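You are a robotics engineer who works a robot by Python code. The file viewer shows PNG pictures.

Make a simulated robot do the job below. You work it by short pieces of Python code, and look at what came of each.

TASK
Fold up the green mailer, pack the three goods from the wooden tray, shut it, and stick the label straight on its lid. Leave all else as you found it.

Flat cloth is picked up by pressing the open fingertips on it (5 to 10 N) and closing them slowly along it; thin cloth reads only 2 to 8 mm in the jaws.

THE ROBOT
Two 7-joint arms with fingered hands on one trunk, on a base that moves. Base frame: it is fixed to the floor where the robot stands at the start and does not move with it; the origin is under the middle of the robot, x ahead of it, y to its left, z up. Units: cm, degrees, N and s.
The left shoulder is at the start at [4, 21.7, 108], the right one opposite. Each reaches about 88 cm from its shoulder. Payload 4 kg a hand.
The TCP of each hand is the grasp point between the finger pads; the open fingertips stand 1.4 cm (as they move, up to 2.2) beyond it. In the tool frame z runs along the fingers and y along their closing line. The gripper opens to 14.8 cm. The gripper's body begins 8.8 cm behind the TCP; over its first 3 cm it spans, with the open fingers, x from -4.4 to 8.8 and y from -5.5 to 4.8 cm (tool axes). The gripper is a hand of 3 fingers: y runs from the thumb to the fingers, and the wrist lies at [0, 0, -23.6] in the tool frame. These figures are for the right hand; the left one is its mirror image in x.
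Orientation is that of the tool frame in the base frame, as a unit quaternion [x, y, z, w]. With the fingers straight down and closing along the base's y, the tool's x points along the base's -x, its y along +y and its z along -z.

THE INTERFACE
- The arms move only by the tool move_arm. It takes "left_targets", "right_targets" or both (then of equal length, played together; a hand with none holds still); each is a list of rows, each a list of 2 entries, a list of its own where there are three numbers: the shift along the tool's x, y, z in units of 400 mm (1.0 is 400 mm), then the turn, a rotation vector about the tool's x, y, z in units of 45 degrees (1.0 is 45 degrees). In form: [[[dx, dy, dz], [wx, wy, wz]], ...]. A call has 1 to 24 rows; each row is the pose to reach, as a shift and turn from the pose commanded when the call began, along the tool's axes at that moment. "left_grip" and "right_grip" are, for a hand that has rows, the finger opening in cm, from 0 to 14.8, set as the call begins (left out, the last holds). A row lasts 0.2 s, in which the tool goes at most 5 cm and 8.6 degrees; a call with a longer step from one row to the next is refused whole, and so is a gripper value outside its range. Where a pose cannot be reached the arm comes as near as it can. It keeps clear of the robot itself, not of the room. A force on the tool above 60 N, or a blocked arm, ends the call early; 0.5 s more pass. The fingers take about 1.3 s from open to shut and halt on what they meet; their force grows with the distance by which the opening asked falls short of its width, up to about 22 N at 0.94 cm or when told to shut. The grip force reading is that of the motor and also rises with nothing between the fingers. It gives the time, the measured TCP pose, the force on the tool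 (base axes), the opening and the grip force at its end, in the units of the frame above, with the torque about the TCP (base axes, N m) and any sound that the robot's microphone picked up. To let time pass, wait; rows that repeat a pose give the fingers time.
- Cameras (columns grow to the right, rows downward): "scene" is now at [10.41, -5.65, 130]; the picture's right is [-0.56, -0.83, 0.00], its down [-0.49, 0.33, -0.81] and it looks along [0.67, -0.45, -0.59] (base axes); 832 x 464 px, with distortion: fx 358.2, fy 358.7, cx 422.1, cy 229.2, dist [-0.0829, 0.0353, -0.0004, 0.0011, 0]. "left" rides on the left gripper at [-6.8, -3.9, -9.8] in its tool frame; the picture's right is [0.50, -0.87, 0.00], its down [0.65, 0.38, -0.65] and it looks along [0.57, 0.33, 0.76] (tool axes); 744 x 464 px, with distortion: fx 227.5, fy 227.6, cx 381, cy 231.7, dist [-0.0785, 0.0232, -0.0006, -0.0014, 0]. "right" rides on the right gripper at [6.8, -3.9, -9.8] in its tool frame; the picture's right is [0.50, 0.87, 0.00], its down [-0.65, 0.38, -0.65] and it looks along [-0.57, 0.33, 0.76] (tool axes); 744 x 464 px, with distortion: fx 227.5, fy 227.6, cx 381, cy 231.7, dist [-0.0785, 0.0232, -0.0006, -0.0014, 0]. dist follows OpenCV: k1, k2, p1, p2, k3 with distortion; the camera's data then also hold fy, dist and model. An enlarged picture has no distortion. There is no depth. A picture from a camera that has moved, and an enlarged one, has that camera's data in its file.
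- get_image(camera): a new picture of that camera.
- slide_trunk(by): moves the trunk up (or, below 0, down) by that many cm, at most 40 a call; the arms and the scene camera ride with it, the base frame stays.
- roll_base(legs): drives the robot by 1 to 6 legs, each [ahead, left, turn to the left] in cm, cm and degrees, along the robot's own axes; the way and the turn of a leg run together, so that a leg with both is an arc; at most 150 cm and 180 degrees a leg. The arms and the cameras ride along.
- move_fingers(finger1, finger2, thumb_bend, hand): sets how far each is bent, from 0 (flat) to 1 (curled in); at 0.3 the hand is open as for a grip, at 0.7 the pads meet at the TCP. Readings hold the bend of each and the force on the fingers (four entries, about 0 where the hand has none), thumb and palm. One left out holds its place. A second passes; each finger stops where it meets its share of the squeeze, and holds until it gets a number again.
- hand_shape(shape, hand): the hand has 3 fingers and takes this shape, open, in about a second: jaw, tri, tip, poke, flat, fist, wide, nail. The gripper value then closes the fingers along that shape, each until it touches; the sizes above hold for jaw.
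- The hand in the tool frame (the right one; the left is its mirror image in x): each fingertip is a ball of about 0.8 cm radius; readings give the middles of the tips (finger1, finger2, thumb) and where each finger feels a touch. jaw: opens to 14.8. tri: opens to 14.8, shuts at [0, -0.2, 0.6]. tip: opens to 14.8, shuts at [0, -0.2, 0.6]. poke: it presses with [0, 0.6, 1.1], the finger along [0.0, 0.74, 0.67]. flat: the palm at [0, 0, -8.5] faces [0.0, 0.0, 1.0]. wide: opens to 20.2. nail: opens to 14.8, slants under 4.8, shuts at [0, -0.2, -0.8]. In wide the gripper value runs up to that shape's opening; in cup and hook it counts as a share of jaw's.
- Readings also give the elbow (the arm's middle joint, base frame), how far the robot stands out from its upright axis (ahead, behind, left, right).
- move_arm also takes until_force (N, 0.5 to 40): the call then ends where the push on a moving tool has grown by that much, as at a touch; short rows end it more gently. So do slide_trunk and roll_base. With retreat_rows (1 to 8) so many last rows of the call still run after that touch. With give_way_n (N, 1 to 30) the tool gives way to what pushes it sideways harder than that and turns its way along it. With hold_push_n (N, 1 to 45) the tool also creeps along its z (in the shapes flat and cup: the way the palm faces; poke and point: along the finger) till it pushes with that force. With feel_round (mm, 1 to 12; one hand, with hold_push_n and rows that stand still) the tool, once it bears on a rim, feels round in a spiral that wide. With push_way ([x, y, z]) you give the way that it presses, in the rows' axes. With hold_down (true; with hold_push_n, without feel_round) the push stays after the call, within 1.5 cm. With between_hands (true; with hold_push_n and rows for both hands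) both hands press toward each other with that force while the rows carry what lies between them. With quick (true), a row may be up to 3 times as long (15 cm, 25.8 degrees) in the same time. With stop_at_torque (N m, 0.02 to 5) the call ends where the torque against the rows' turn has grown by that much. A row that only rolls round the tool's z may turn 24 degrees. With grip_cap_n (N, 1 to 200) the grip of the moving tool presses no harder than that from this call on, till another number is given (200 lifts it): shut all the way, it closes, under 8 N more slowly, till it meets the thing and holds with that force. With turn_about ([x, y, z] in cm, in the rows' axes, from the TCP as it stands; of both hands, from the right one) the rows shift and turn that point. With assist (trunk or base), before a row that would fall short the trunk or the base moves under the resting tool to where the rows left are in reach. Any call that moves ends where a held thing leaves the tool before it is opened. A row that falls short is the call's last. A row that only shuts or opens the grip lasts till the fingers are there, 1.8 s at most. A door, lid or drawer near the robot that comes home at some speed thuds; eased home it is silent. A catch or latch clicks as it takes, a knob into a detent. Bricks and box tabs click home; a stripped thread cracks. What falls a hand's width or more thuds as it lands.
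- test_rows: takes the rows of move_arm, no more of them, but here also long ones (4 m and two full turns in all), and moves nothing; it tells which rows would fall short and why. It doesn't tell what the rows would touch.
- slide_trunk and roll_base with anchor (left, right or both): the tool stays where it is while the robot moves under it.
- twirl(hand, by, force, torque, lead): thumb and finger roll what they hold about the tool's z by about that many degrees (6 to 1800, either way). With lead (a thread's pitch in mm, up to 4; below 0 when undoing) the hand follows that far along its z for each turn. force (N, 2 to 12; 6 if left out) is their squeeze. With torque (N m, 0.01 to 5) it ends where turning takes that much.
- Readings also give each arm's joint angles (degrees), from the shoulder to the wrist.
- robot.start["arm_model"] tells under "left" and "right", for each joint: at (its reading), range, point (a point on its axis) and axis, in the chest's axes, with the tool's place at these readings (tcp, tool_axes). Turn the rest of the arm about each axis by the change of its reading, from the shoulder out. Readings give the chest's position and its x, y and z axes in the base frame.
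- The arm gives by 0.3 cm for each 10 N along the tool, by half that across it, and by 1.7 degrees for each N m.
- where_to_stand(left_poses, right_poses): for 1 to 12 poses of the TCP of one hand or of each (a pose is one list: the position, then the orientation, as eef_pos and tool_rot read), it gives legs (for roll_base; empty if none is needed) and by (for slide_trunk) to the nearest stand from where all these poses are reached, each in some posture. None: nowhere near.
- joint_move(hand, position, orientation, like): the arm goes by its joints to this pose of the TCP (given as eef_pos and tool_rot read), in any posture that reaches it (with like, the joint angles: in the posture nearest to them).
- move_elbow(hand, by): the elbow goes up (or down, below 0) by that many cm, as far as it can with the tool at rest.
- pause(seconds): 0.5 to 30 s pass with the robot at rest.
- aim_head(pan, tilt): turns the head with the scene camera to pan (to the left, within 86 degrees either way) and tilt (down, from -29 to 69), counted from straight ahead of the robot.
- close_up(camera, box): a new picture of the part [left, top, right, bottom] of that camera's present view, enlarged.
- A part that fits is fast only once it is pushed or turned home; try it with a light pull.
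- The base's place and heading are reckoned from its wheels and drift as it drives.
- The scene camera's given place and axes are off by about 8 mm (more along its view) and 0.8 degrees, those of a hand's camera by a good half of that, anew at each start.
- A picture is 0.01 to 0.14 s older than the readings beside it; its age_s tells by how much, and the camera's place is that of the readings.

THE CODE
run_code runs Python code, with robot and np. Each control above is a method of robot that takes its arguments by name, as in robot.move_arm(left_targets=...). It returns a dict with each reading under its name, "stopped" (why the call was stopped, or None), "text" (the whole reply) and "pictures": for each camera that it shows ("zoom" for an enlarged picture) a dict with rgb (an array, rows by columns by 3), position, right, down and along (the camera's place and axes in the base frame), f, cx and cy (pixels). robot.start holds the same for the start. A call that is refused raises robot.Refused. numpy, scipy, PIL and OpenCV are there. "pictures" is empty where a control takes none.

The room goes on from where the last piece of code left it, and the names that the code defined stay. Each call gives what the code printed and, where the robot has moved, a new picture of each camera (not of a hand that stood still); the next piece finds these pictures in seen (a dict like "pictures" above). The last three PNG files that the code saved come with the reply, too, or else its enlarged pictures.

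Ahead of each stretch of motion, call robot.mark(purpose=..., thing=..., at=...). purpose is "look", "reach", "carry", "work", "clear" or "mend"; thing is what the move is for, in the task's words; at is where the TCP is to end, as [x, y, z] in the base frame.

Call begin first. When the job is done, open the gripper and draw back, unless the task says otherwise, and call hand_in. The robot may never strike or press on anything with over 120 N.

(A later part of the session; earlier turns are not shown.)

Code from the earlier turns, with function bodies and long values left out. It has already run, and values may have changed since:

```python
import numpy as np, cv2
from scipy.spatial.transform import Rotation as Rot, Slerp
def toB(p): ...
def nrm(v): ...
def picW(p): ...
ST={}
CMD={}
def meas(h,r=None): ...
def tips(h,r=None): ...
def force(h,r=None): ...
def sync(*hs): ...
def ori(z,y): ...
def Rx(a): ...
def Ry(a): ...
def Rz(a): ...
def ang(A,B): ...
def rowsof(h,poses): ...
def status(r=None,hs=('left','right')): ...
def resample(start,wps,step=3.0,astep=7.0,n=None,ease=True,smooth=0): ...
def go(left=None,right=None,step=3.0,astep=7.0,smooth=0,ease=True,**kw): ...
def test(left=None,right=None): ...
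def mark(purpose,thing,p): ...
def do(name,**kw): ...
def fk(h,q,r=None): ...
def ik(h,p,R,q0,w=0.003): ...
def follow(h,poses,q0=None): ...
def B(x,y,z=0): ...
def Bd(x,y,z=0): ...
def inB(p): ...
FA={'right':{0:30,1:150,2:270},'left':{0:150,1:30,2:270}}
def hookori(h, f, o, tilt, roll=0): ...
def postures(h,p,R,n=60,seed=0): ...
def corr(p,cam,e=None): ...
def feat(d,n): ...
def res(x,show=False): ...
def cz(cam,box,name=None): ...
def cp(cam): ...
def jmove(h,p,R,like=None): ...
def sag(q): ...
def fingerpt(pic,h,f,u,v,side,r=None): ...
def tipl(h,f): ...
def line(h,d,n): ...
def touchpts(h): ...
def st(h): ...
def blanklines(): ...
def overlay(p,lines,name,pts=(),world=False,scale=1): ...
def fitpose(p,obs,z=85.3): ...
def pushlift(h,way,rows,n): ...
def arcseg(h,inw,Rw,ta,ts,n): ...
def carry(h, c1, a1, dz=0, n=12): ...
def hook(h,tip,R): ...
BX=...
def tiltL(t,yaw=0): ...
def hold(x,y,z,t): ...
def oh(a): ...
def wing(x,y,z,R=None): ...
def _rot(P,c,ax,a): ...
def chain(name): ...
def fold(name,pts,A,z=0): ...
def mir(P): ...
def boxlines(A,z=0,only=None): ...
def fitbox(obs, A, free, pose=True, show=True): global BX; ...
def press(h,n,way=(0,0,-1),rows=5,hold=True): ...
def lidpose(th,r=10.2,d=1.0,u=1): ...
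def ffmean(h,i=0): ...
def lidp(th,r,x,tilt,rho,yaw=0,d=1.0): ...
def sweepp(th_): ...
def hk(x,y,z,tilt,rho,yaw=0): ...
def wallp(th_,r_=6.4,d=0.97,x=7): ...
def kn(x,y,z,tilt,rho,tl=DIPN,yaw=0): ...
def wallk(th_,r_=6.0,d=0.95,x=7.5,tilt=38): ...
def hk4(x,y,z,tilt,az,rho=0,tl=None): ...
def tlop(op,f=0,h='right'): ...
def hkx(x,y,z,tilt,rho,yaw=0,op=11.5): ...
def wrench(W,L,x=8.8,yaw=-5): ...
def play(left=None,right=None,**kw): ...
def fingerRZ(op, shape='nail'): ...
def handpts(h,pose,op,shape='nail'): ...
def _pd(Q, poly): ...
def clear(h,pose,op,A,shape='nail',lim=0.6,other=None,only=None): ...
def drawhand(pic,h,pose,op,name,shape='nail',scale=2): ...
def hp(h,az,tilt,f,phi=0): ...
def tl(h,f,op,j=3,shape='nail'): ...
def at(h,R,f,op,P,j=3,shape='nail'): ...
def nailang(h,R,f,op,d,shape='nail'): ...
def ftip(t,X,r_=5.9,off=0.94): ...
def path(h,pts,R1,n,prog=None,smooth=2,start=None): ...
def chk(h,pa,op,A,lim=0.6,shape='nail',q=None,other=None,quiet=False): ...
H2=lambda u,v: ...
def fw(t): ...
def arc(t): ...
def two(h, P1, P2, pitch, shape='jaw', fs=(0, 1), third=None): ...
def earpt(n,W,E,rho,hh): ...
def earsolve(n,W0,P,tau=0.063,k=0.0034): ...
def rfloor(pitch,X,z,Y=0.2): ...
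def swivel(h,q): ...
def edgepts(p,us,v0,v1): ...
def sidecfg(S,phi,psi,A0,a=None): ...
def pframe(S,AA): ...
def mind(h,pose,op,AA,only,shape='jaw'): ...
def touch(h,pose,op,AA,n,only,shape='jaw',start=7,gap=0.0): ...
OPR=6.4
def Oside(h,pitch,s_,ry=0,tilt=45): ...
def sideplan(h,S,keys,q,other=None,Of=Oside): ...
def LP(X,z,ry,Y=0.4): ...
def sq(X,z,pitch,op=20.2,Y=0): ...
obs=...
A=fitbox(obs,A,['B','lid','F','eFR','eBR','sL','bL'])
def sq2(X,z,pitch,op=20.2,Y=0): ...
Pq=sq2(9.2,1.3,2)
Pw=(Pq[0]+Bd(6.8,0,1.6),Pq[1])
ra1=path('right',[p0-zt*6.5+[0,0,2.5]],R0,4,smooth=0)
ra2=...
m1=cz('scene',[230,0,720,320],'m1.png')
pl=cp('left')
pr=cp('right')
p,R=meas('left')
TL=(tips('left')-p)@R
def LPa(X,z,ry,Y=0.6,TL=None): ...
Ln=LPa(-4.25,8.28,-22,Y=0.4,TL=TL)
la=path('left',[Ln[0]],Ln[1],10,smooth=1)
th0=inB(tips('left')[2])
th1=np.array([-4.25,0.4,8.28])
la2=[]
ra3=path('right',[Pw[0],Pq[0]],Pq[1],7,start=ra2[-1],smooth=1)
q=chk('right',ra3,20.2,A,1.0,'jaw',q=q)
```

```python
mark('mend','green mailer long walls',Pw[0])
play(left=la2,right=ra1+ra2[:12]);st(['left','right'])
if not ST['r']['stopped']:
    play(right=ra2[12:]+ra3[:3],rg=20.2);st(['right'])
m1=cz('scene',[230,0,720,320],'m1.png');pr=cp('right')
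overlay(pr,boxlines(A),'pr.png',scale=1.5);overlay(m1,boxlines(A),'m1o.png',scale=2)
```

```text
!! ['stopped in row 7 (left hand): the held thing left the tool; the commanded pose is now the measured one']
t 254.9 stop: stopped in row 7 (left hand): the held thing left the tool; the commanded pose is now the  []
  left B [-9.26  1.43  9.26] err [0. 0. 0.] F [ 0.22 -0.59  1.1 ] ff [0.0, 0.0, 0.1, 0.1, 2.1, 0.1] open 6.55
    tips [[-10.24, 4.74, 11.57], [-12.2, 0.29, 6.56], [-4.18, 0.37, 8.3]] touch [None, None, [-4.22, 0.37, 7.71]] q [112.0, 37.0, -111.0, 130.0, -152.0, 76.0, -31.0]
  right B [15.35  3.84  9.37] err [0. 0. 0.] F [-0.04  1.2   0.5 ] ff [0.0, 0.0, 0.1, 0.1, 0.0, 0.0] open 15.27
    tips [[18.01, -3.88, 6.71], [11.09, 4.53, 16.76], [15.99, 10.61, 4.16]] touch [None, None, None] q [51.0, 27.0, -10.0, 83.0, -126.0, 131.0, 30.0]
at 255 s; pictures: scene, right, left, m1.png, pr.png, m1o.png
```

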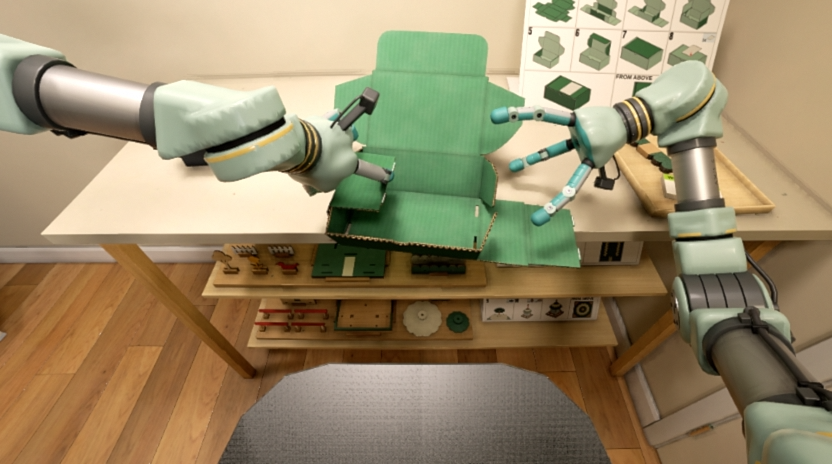

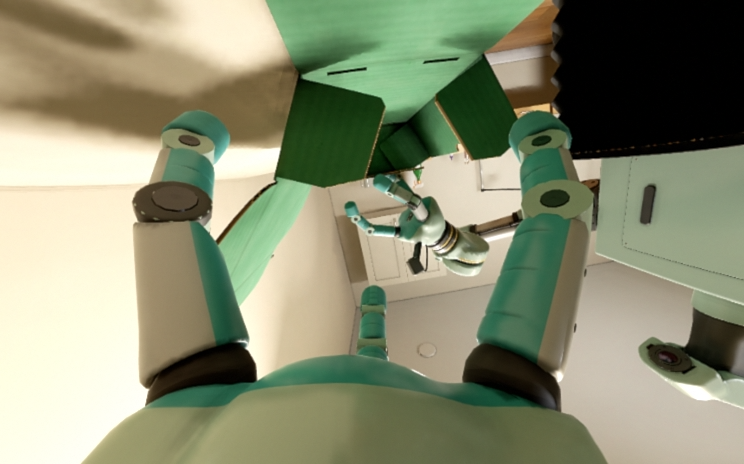

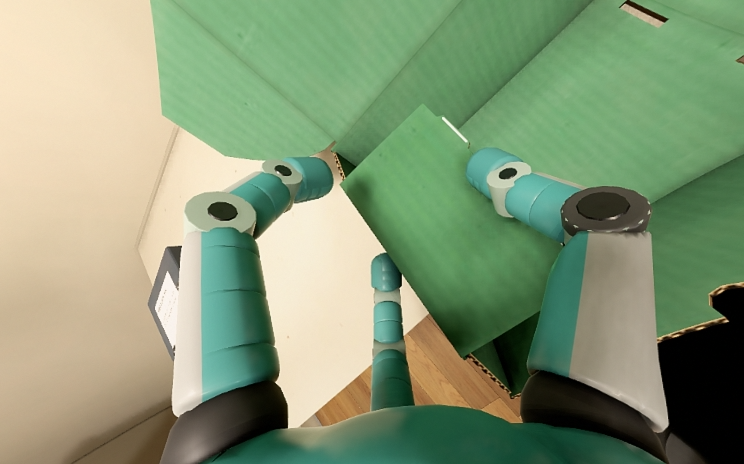

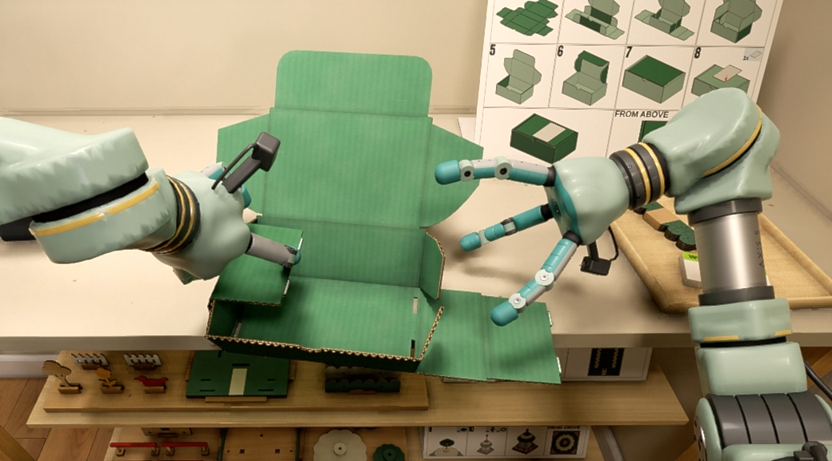

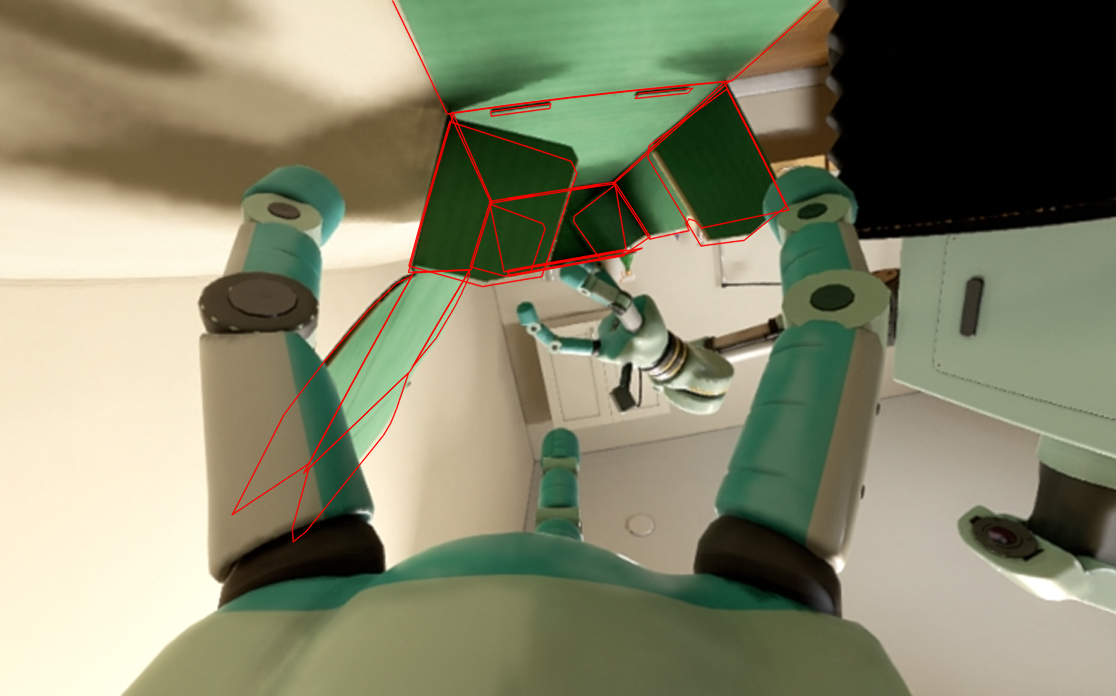

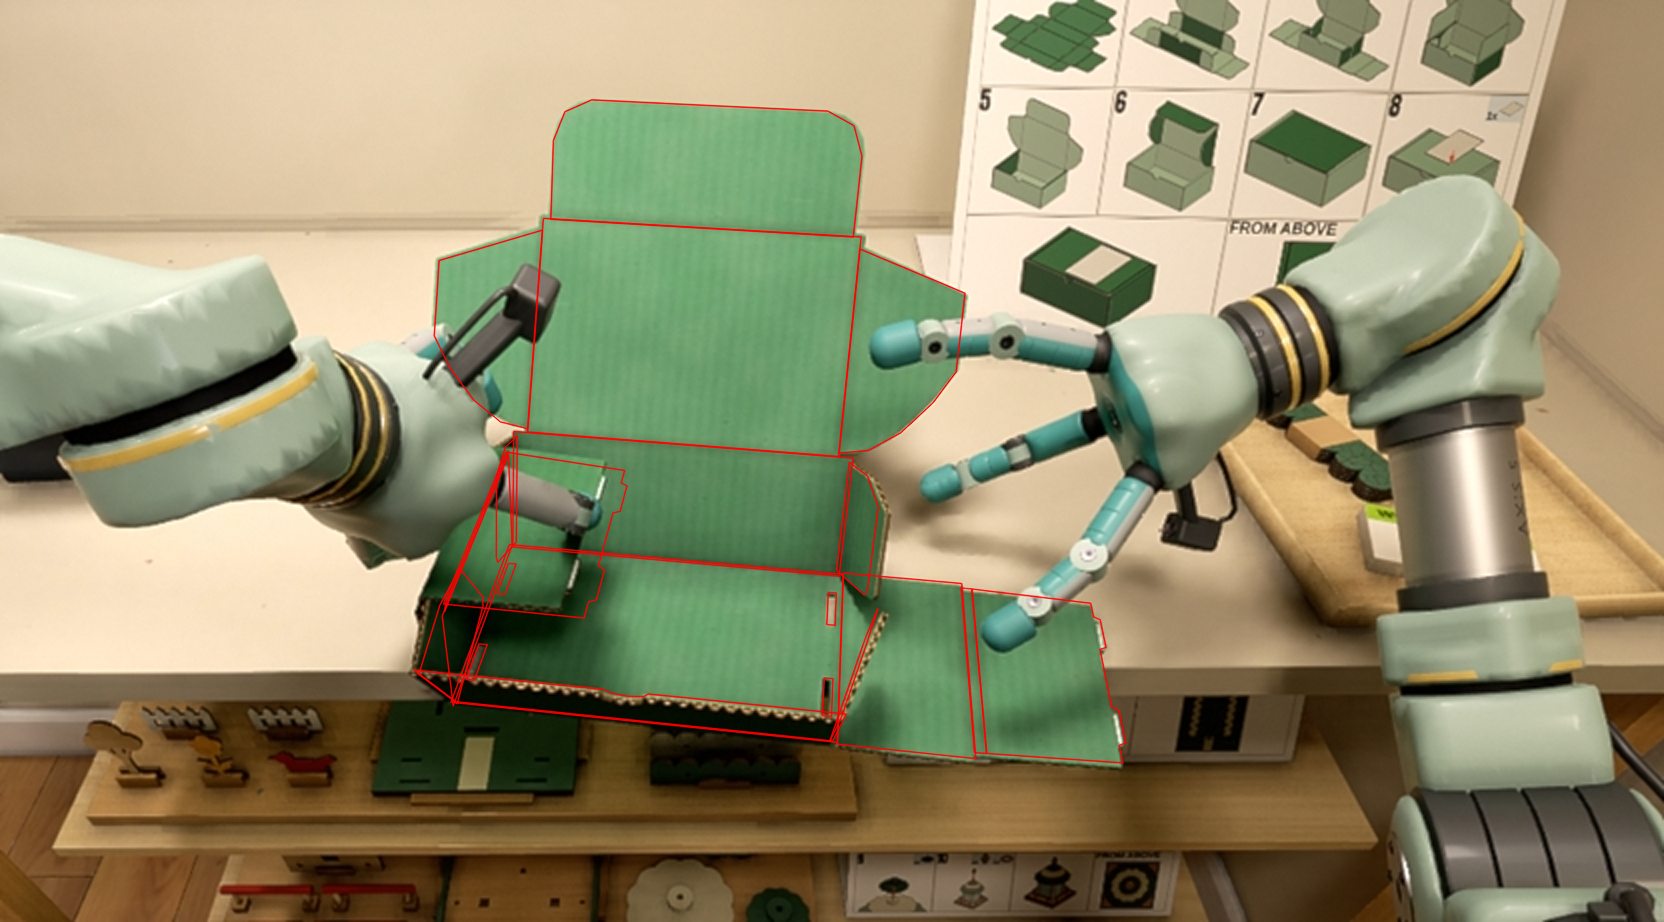

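```python
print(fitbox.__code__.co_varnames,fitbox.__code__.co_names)
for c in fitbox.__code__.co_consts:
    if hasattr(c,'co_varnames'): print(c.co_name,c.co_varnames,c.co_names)
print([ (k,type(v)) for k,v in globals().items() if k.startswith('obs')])
try: print([ (o[1:]) for o in obs])
except Exception as e: print(e)
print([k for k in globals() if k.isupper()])
pl=cp('left');overlay(pl,boxlines(A),'pl.png',scale=2)
```

```text
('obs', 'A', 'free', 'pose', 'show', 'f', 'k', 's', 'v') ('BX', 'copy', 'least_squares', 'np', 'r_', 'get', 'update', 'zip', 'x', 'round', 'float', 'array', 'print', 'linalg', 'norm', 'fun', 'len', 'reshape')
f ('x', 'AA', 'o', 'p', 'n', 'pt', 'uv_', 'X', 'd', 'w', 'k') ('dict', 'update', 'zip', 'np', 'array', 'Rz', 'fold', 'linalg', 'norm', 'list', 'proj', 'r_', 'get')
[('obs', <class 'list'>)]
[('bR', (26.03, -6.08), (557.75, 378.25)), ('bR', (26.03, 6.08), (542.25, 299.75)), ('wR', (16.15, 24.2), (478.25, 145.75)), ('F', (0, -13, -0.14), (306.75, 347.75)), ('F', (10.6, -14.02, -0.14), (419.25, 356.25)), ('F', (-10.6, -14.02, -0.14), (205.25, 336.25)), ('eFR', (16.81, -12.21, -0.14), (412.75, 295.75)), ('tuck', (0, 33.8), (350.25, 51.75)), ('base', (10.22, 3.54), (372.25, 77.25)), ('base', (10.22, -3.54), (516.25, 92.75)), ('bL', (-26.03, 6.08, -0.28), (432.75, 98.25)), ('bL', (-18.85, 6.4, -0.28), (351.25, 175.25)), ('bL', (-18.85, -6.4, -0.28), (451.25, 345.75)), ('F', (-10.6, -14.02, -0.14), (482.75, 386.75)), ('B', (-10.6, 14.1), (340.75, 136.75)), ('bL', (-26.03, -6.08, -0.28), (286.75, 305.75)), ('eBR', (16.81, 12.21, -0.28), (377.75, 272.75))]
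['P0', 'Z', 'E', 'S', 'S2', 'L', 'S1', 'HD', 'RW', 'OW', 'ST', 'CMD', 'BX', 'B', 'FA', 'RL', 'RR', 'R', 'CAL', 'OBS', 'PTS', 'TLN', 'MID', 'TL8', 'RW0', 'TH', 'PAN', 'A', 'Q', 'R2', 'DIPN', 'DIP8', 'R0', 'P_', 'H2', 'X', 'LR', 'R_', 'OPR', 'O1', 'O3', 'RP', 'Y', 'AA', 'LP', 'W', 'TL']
at 255 s; pictures: pl.png
```

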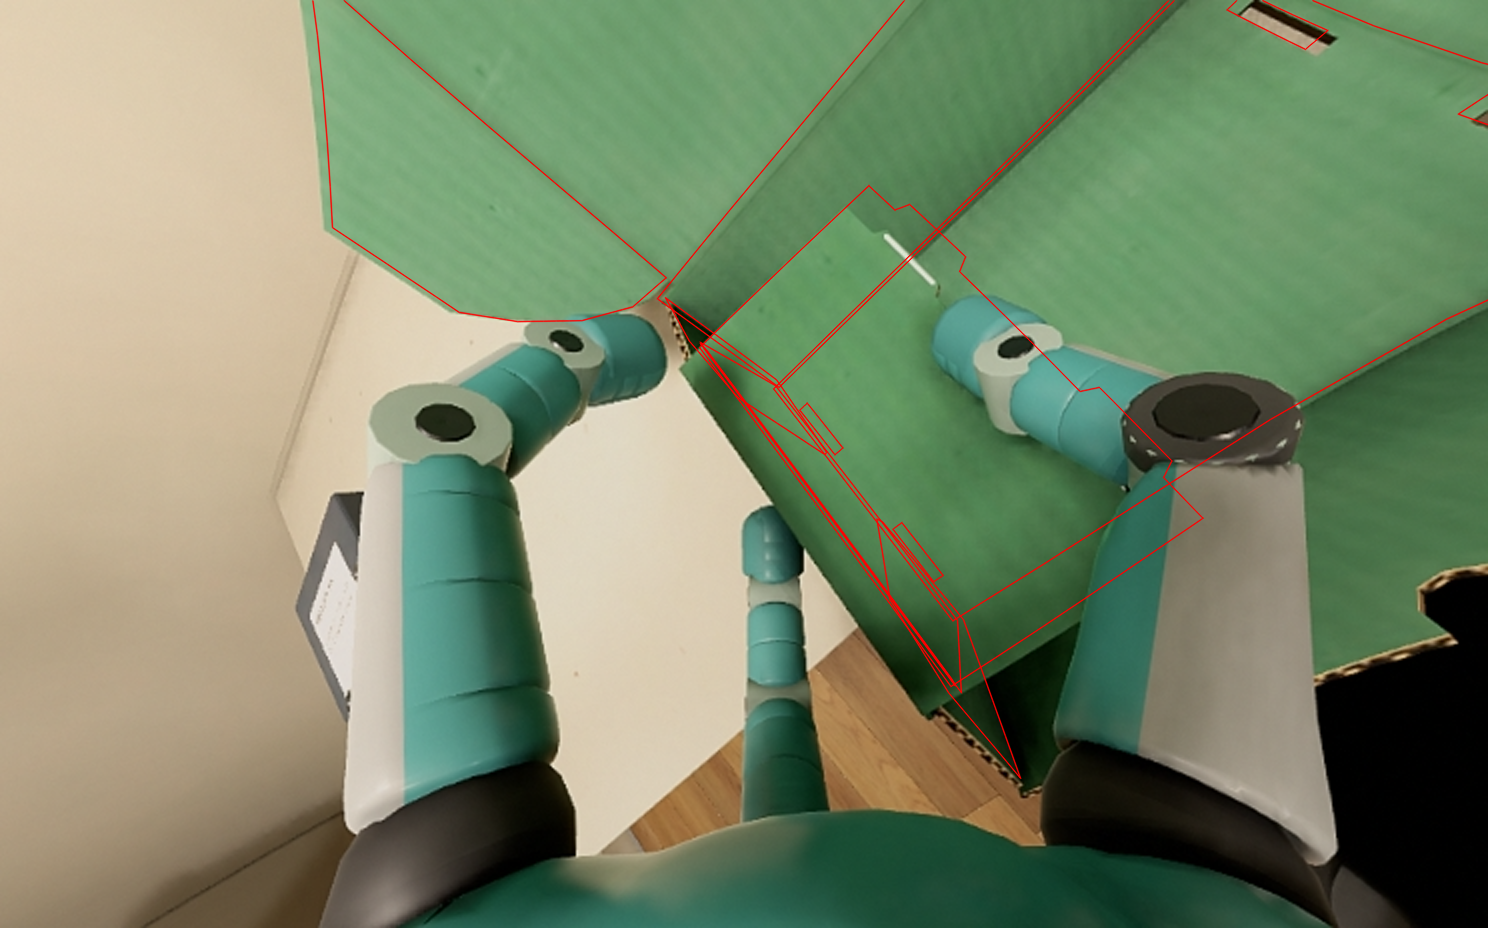

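```python
obs=[(pl,'bL',(-26.03,6.08,-0.28),H2(847,209)),(pl,'bL',(-18.85,6.4,-0.28),H2(683,368)),(pl,'bL',(-18.85,-6.4,-0.28),H2(922,712)),
(pl,'F',(-10.6,-14.02,-0.14),H2(1025,793)),(pl,'B',(-10.6,14.1),H2(665,298)),
(m1,'bL',(-26.03,6.08,-0.28),H2(605,461)),(m1,'bL',(-26.03,-6.08,-0.28),H2(562,609)),(m1,'F',(-10.6,-14.02,-0.14),H2(412,670)),(m1,'F',(10.6,-14.02,-0.14),H2(835,716)),
(m1,'bR',(26.03,-6.08),H2(1121,765)),(m1,'bR',(26.03,6.08),H2(1091,603)),(m1,'B',(10.6,14.1),H2(851,459)),(m1,'tuck',(0,33.8),H2(710,104))]
print(fitbox(obs,A,['sL','bL','F','B']));print(A,BX)
st('left');print(clear('left',meas('left'),6.4,A,'jaw',1.5))
print(fold('bL',[(-26.03,0,-0.28),(-18.85,0,-0.28)],A),fold('sL',[(-18.2,0,-0.28)],A))
```

```text
pose [-0.62 30.55 -7.8 ] {'sL': 88.8, 'bL': 82.3, 'F': 63.5, 'B': 60.7} res [0.2  0.19 0.05 0.28 0.29 0.14 0.07 0.18 0.48 0.11 0.16 0.12 0.16]
{'B': 60.7, 'lid': -13.8, 'wR': 0.7, 'tuck': 10.4, 'eBL': 94.8, 'eBR': 76, 'wL': -0.2, 'F': 63.5, 'eFR': 76, 'eFL': 94.8, 'sL': 88.8, 'aL': 10, 'bL': 82.3}
{'B': 60.7, 'lid': -13.8, 'wR': 0.7, 'tuck': 10.4, 'eBL': 94.8, 'eBR': 76, 'wL': -0.2, 'F': 63.5, 'eFR': 76, 'eFL': 94.8, 'sL': 88.8, 'aL': 10, 'bL': 82.3} {'c': array([-0.62, 30.55, 85.3 ]), 'a': np.float64(-7.799131312378251)}
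t 254.9 stop: stopped in row 7 (left hand): the held thing left the tool; the commanded pose is now the  []
  left B [-9.25  1.61  9.26] err [0. 0. 0.] F [ 0.22 -0.59  1.1 ] ff [0.0, 0.0, 0.1, 0.1, 2.1, 0.1] open 6.55
    tips [[-10.24, 4.91, 11.57], [-12.18, 0.46, 6.56], [-4.16, 0.55, 8.3]] touch [None, None, [-4.21, 0.55, 7.71]] q [112.0, 37.0, -111.0, 130.0, -152.0, 76.0, -31.0]
{'f2>sL': (0.06, 'tip', 'out'), 'f2>aL': (0.24, 'tip', 'out'), 'f2>bL': (0.74, 'tip', 'in'), 'f3>bL': (-0.25, 'tip', 'out')}
[[ -3.72   0.     7.85]
 [-10.9    0.     7.99]] [[-11.14   0.     7.21]]
at 255 s; pictures: none, as the robot has not moved
```

```python
p,R=meas('left');TL=(tips('left')-p)@R
Ln=LPa(-4.3,8.3,-22,Y=0.45,TL=TL);print(inB(Ln[0]+TL@Ln[1].T).round(2).tolist())
th0=inB(tips('left')[2]);th1=np.array([-4.3,0.45,8.3])
sl=Slerp([0,1],Rot.from_matrix([R,Ln[1]]))
la2=[(B(*(th0+(th1-th0)*s))-sl(s).as_matrix()@TL[2],sl(s).as_matrix()) for s in np.linspace(0,1,7)[1:]]
Pq=sq2(9.2,1.3,2);Pw=sq2(16,2.9,2)
ra3=path('right',[Pw[0],Pq[0]],Pq[1],7,start=ra2[-1],smooth=1)
i0=int(np.argmin([ang(P_[1],CMD['right'][1]) for P_ in ra2]));print(i0)
play(left=la2,right=ra2[i0+1:12]);st(['left','right'])
if not ST['r']['stopped']:
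    play(right=ra2[12:]+ra3[:3],rg=20.2);st(['right'])
m1=cz('scene',[230,0,720,320],'m1.png');pr=cp('right')
overlay(pr,boxlines(A),'pr.png',scale=2);overlay(m1,boxlines(A),'m1o.png',scale=2)
```

```text
[[-10.31, 5.29, 10.95], [-12.06, 1.06, 5.68], [-4.3, 0.45, 8.3]]
0
t 257.8 stop:  []
  left B [-9.36  1.95  8.94] err [-0.01  0.02  0.23] F [-0.12  0.5   1.  ] ff [0.0, 0.2, 0.0, 0.0, 1.7, 0.1] open 6.73
    tips [[-10.32, 5.31, 11.19], [-11.97, 1.01, 5.88], [-4.23, 0.39, 8.53]] touch [None, None, [-4.3, 0.5, 7.93]] q [108.0, 43.0, -108.0, 129.0, -150.0, 65.0, -32.0]
  right B [17.8   0.64 10.64] err [-0.05 -0.04 -0.08] F [ 0.51 -0.38  0.1 ] ff [0.2, 0.0, 0.0, 0.0, 0.0, 0.0] open 15.27
    tips [[17.29, -3.71, 18.03], [16.25, 9.06, 10.58], [18.74, -3.58, 3.25]] touch [None, None, None] q [37.0, 17.0, 15.0, 92.0, -128.0, 138.0, 111.0]
t 260.5 stop:  []
  right B [12.58  0.07  7.81] err [-0.04  0.07 -0.03] F [-0.18 -0.51 -0.8 ] ff [0.0, 0.0, 0.0, 0.0, 0.1, 0.0] open 20.13
    tips [[13.31, -0.05, 18.9], [13.84, 9.58, 2.55], [14.12, -9.29, 2.33]] touch [None, None, None] q [30.0, 5.0, 20.0, 102.0, -136.0, 132.0, 144.0]
at 261 s; pictures: scene, right, left, m1.png, pr.png, m1o.png
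```

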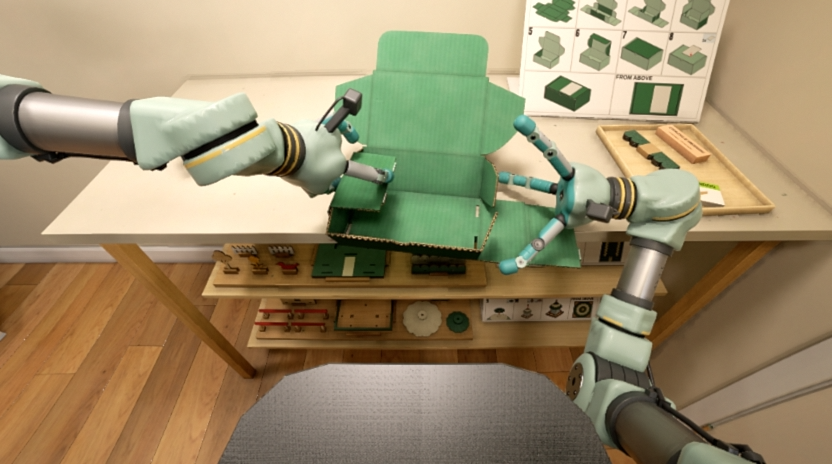

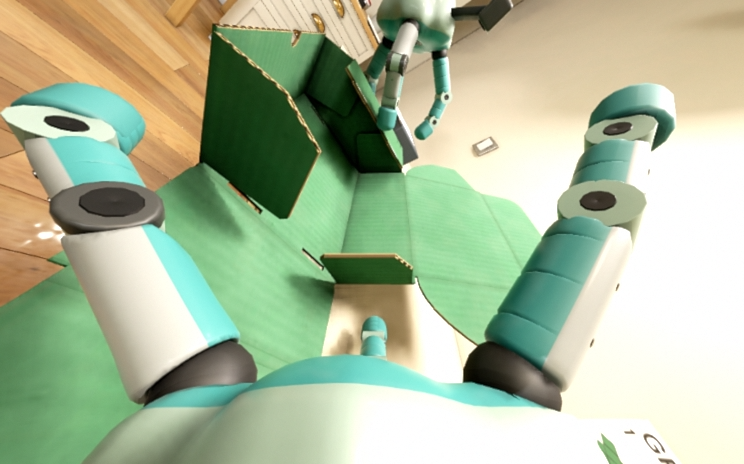

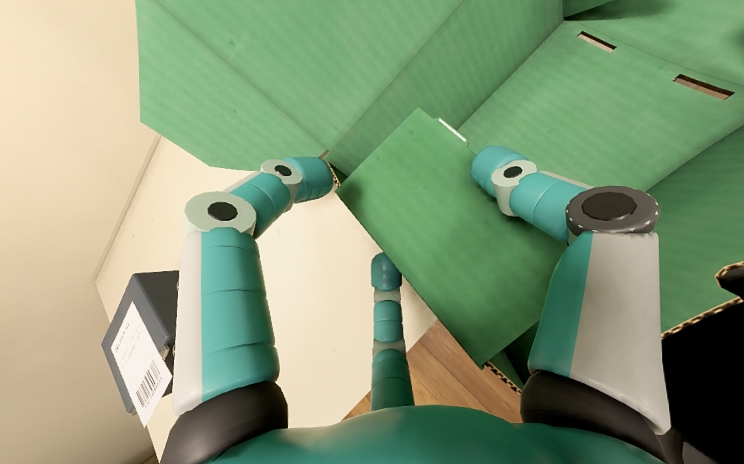

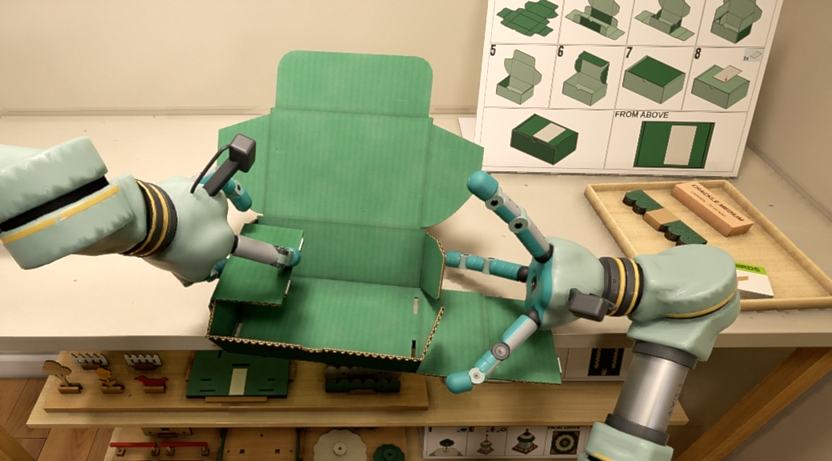

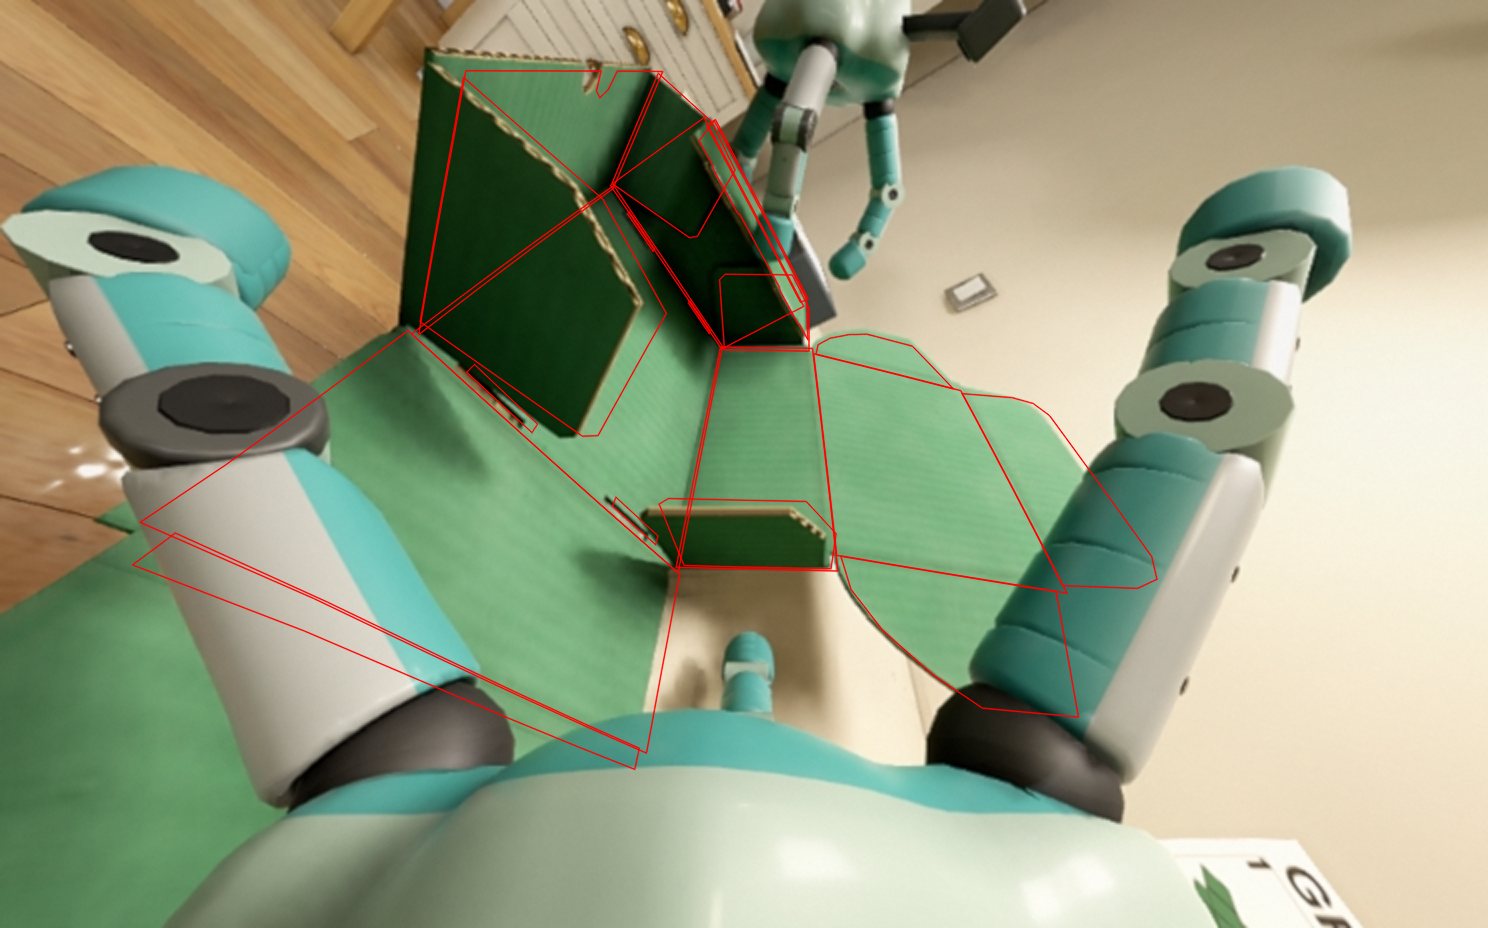

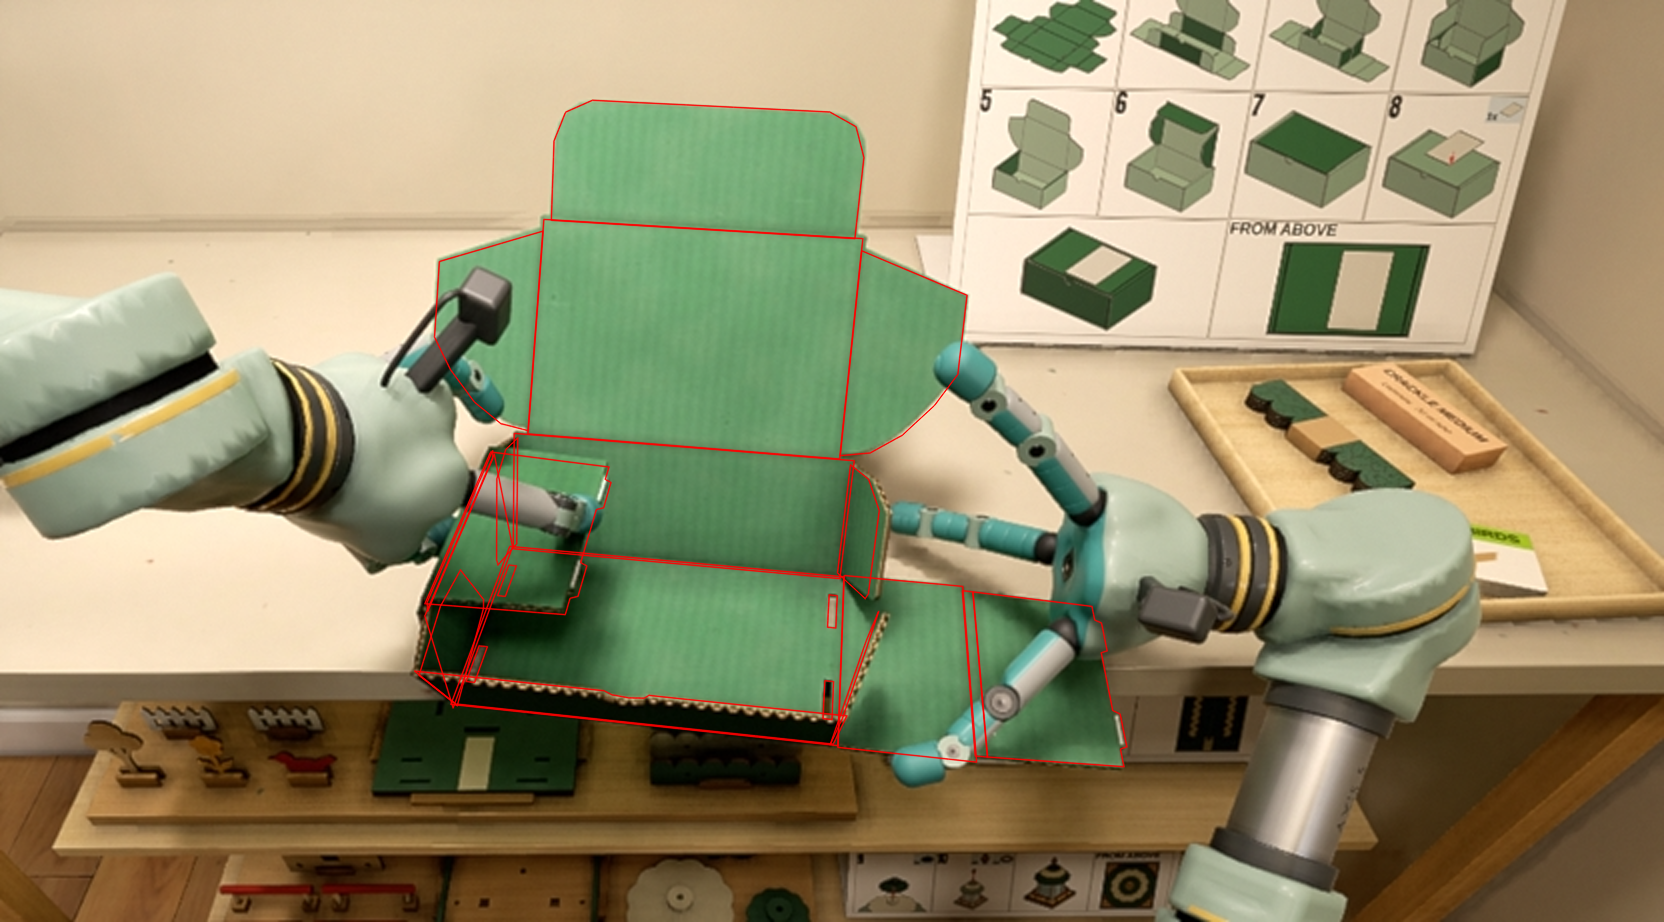

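```python
obs=[(pr,'F',(10.6,-14.02,-0.14),H2(430,50)),(pr,'F',(10.6,-6.75,-0.14),H2(404,325)),(pr,'B',(10.6,14.1,-0.14),H2(836,570)),(pr,'base',(10.85,6.7,-0.14),H2(674,570)),(pr,'F',(-10.6,-14.02,-0.14),H2(655,70)),
(pr,'eFR',(16.81,-12.21,-0.14),H2(640,302)),(pr,'eBR',(16.81,12.21,-0.14),H2(792,511)),
(m1,'F',(-10.6,-14.02,-0.14),H2(412,670)),(m1,'F',(10.6,-14.02,-0.14),H2(835,716)),
(m1,'bR',(26.03,-6.08),H2(1121,765)),(m1,'B',(10.6,14.1),H2(851,459)),(m1,'tuck',(0,33.8),H2(710,104)),(m1,'eFR',(16.81,-12.21,-0.14),H2(884,614))]
BX0=dict(BX);print(fitbox(obs,A,['F','B','eFR','eBR']));print(BX)
Pq=sq2(9.2,1.3,2);print(clear('right',Pq,20.2,A,'jaw',1.0))
overlay(pr,boxlines(A),'pr.png',scale=2)
```

```text
pose [-0.69 30.52 -8.29] {'F': 61.7, 'B': 62.1, 'eFR': 72.8, 'eBR': 71.7} res [0.47 0.32 0.06 0.07 0.27 0.29 0.28 0.37 0.56 0.3  0.27 0.12 0.23]
{'B': 62.1, 'lid': -13.8, 'wR': 0.7, 'tuck': 10.4, 'eBL': 94.8, 'eBR': 71.7, 'wL': -0.2, 'F': 61.7, 'eFR': 72.8, 'eFL': 94.8, 'sL': 88.8, 'aL': 10, 'bL': 82.3}
{'c': array([-0.69, 30.52, 85.3 ]), 'a': np.float64(-8.288808323688718)}
{'f3>F': (0.33, 'dist', 'out'), 'f2>B': (0.34, 'dist', 'out'), 'f3>eFR': (0.35, 'dist', 'out'), 'f2>eBR': (0.37, 'dist', 'out'), 'f2>table': (0.85, 'tip')}
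at 261 s; pictures: pr.png
```

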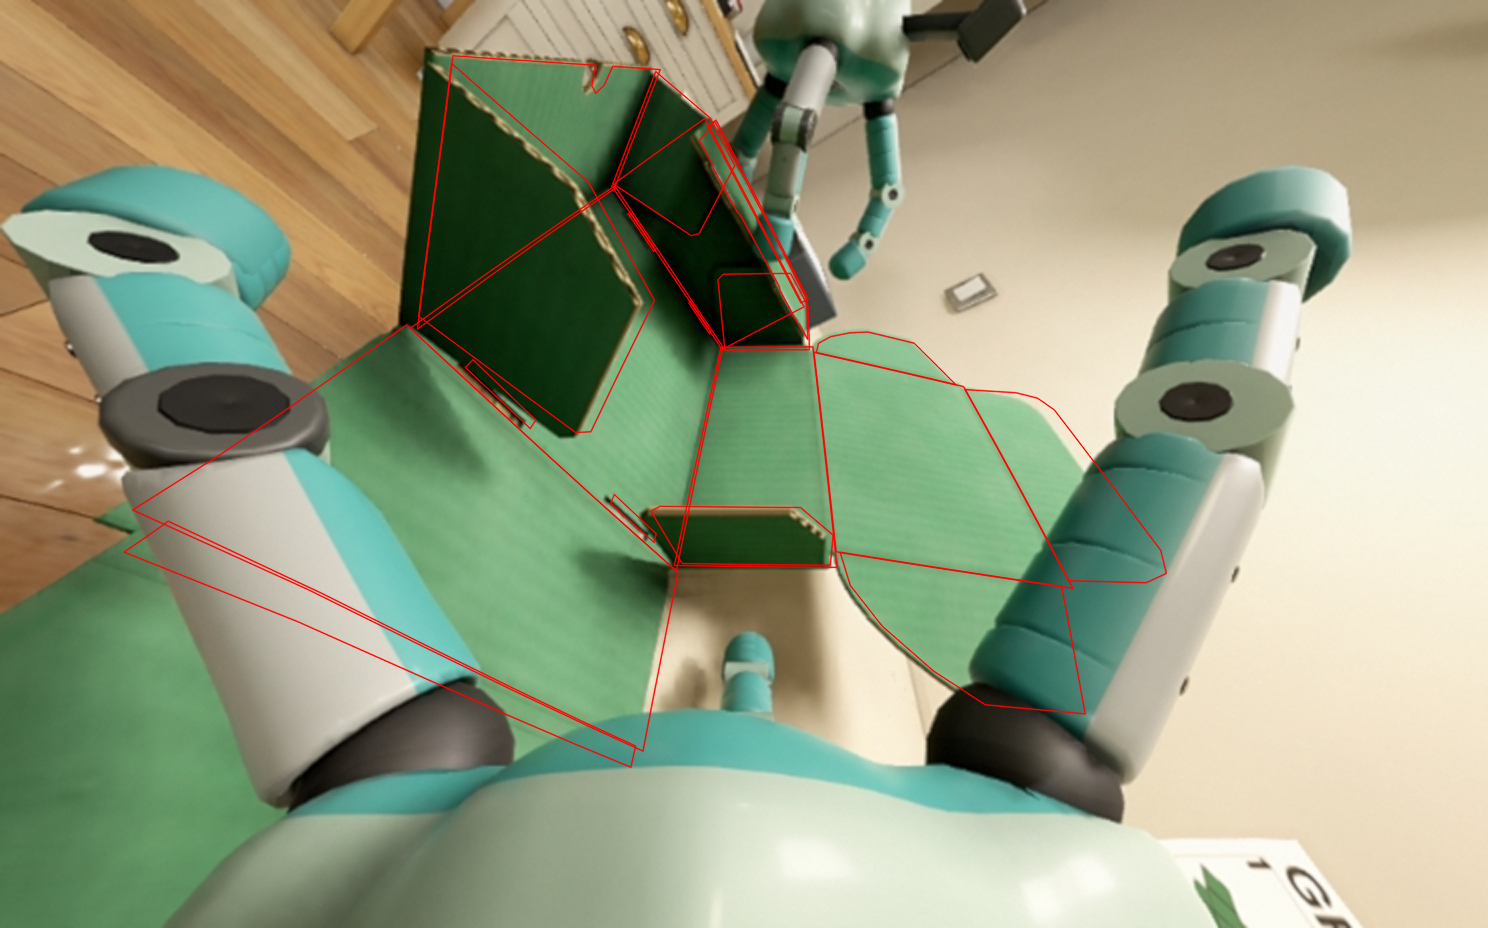

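```python
mark('work','green mailer long walls',sq2(9.2,1.3,2,Y=-0.25)[0])
Pq=sq2(9.0,1.3,2,Y=-0.25)
ra4=path('right',[Pq[0]+Bd(2.6,0,0.05),Pq[0]],Pq[1],5,smooth=1)
play(right=ra4);st(['right'])
ff=ST['r']['right_finger forces']
if not ST['r']['stopped'] and max(ff)<1.5:
    pa=[(Pq[0]+Bd(d,0,0),Pq[1]) for d in (0.2,0.5,0.8,0.9,0.9,0.9)]
    play(right=pa,rg=16.0,grip_cap_n=12);st(['right','left'])
m1=cz('scene',[230,0,720,320],'m1.png')
```

```text
t 262.1 stop:  []
  right B [ 7.85 -0.31  6.53] err [ 0.24 -0.06 -0.17] F [-0.33  0.69 -0.3 ] ff [0.0, 0.6, 0.1, 0.0, 0.0, 0.0] open 20.2
    tips [[8.54, -0.39, 17.63], [9.44, 9.42, 0.93], [9.37, -9.7, 1.09]] touch [None, [10.47, 7.83, 2.1], None] q [29.0, -1.0, 17.0, 104.0, -139.0, 128.0, 145.0]
t 263.9 stop:  []
  right B [ 8.51 -0.28  6.55] err [-0.   -0.03 -0.15] F [ 2.67 -1.59 -0.4 ] ff [0.0, 9.2, 0.0, 0.1, 10.6, 0.0] open 16.14
    tips [[7.28, -0.35, 12.99], [8.95, 8.14, 2.13], [8.45, -7.82, 2.1]] touch [None, [9.79, 7.33, 2.13], [9.98, -7.39, 2.48]] q [29.0, 0.0, 17.0, 103.0, -138.0, 128.0, 145.0]
  left B [-9.36  1.96  8.97] err [-0.06  0.07  0.26] F [-1.85  1.13  0.8 ] ff [0.1, 1.5, 0.1, 0.1, 1.8, 0.1] open 6.85
    tips [[-10.34, 5.31, 11.22], [-12.29, 0.77, 5.88], [-4.07, 0.45, 8.59]] touch [None, [-11.61, 0.89, 5.88], [-4.1, 0.47, 7.93]] q [108.0, 43.0, -108.0, 129.0, -150.0, 65.0, -32.0]
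at 264 s; pictures: scene, right, m1.png
```

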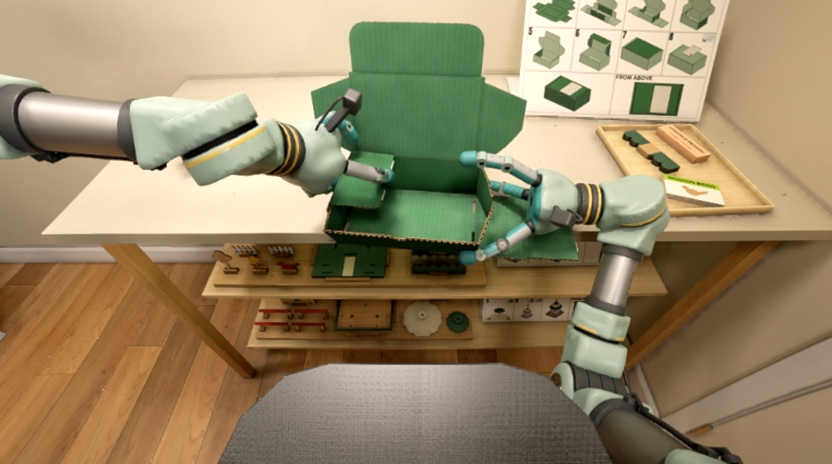

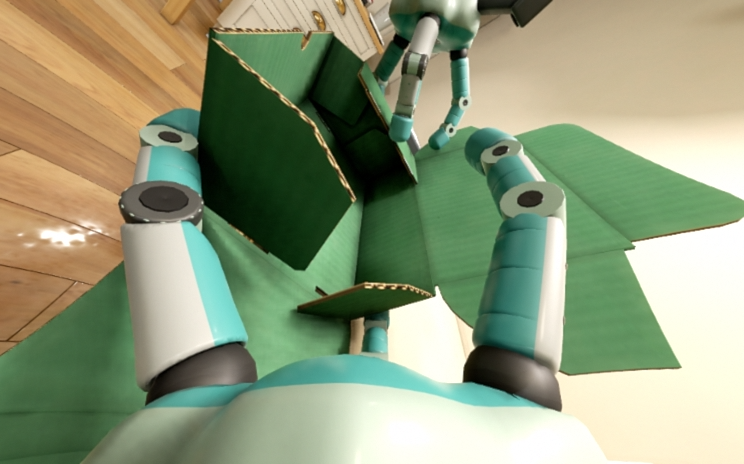

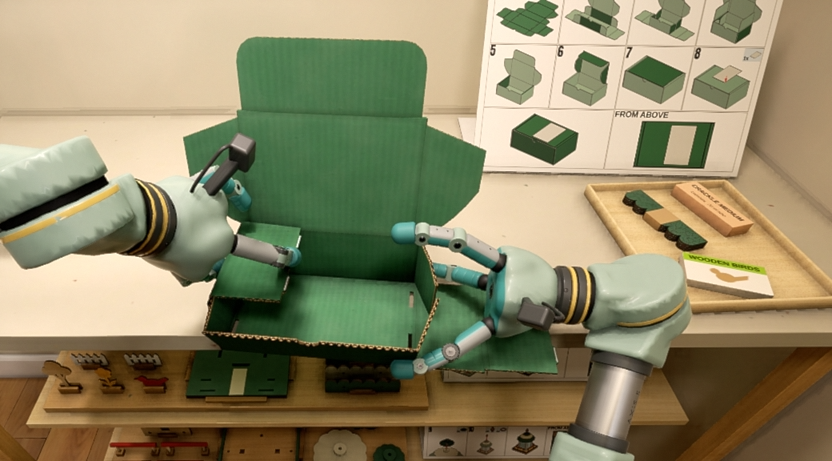

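```python
pr=cp('right');pl=cp('left');AA=dict(A,B=82,F=72)
overlay(pr,boxlines(AA),'pr.png',scale=2);overlay(pl,boxlines(AA),'pl.png',scale=2);overlay(m1,boxlines(AA),'m1o.png',scale=2)
```

```text
at 264 s; pictures: pr.png, pl.png, m1o.png
```

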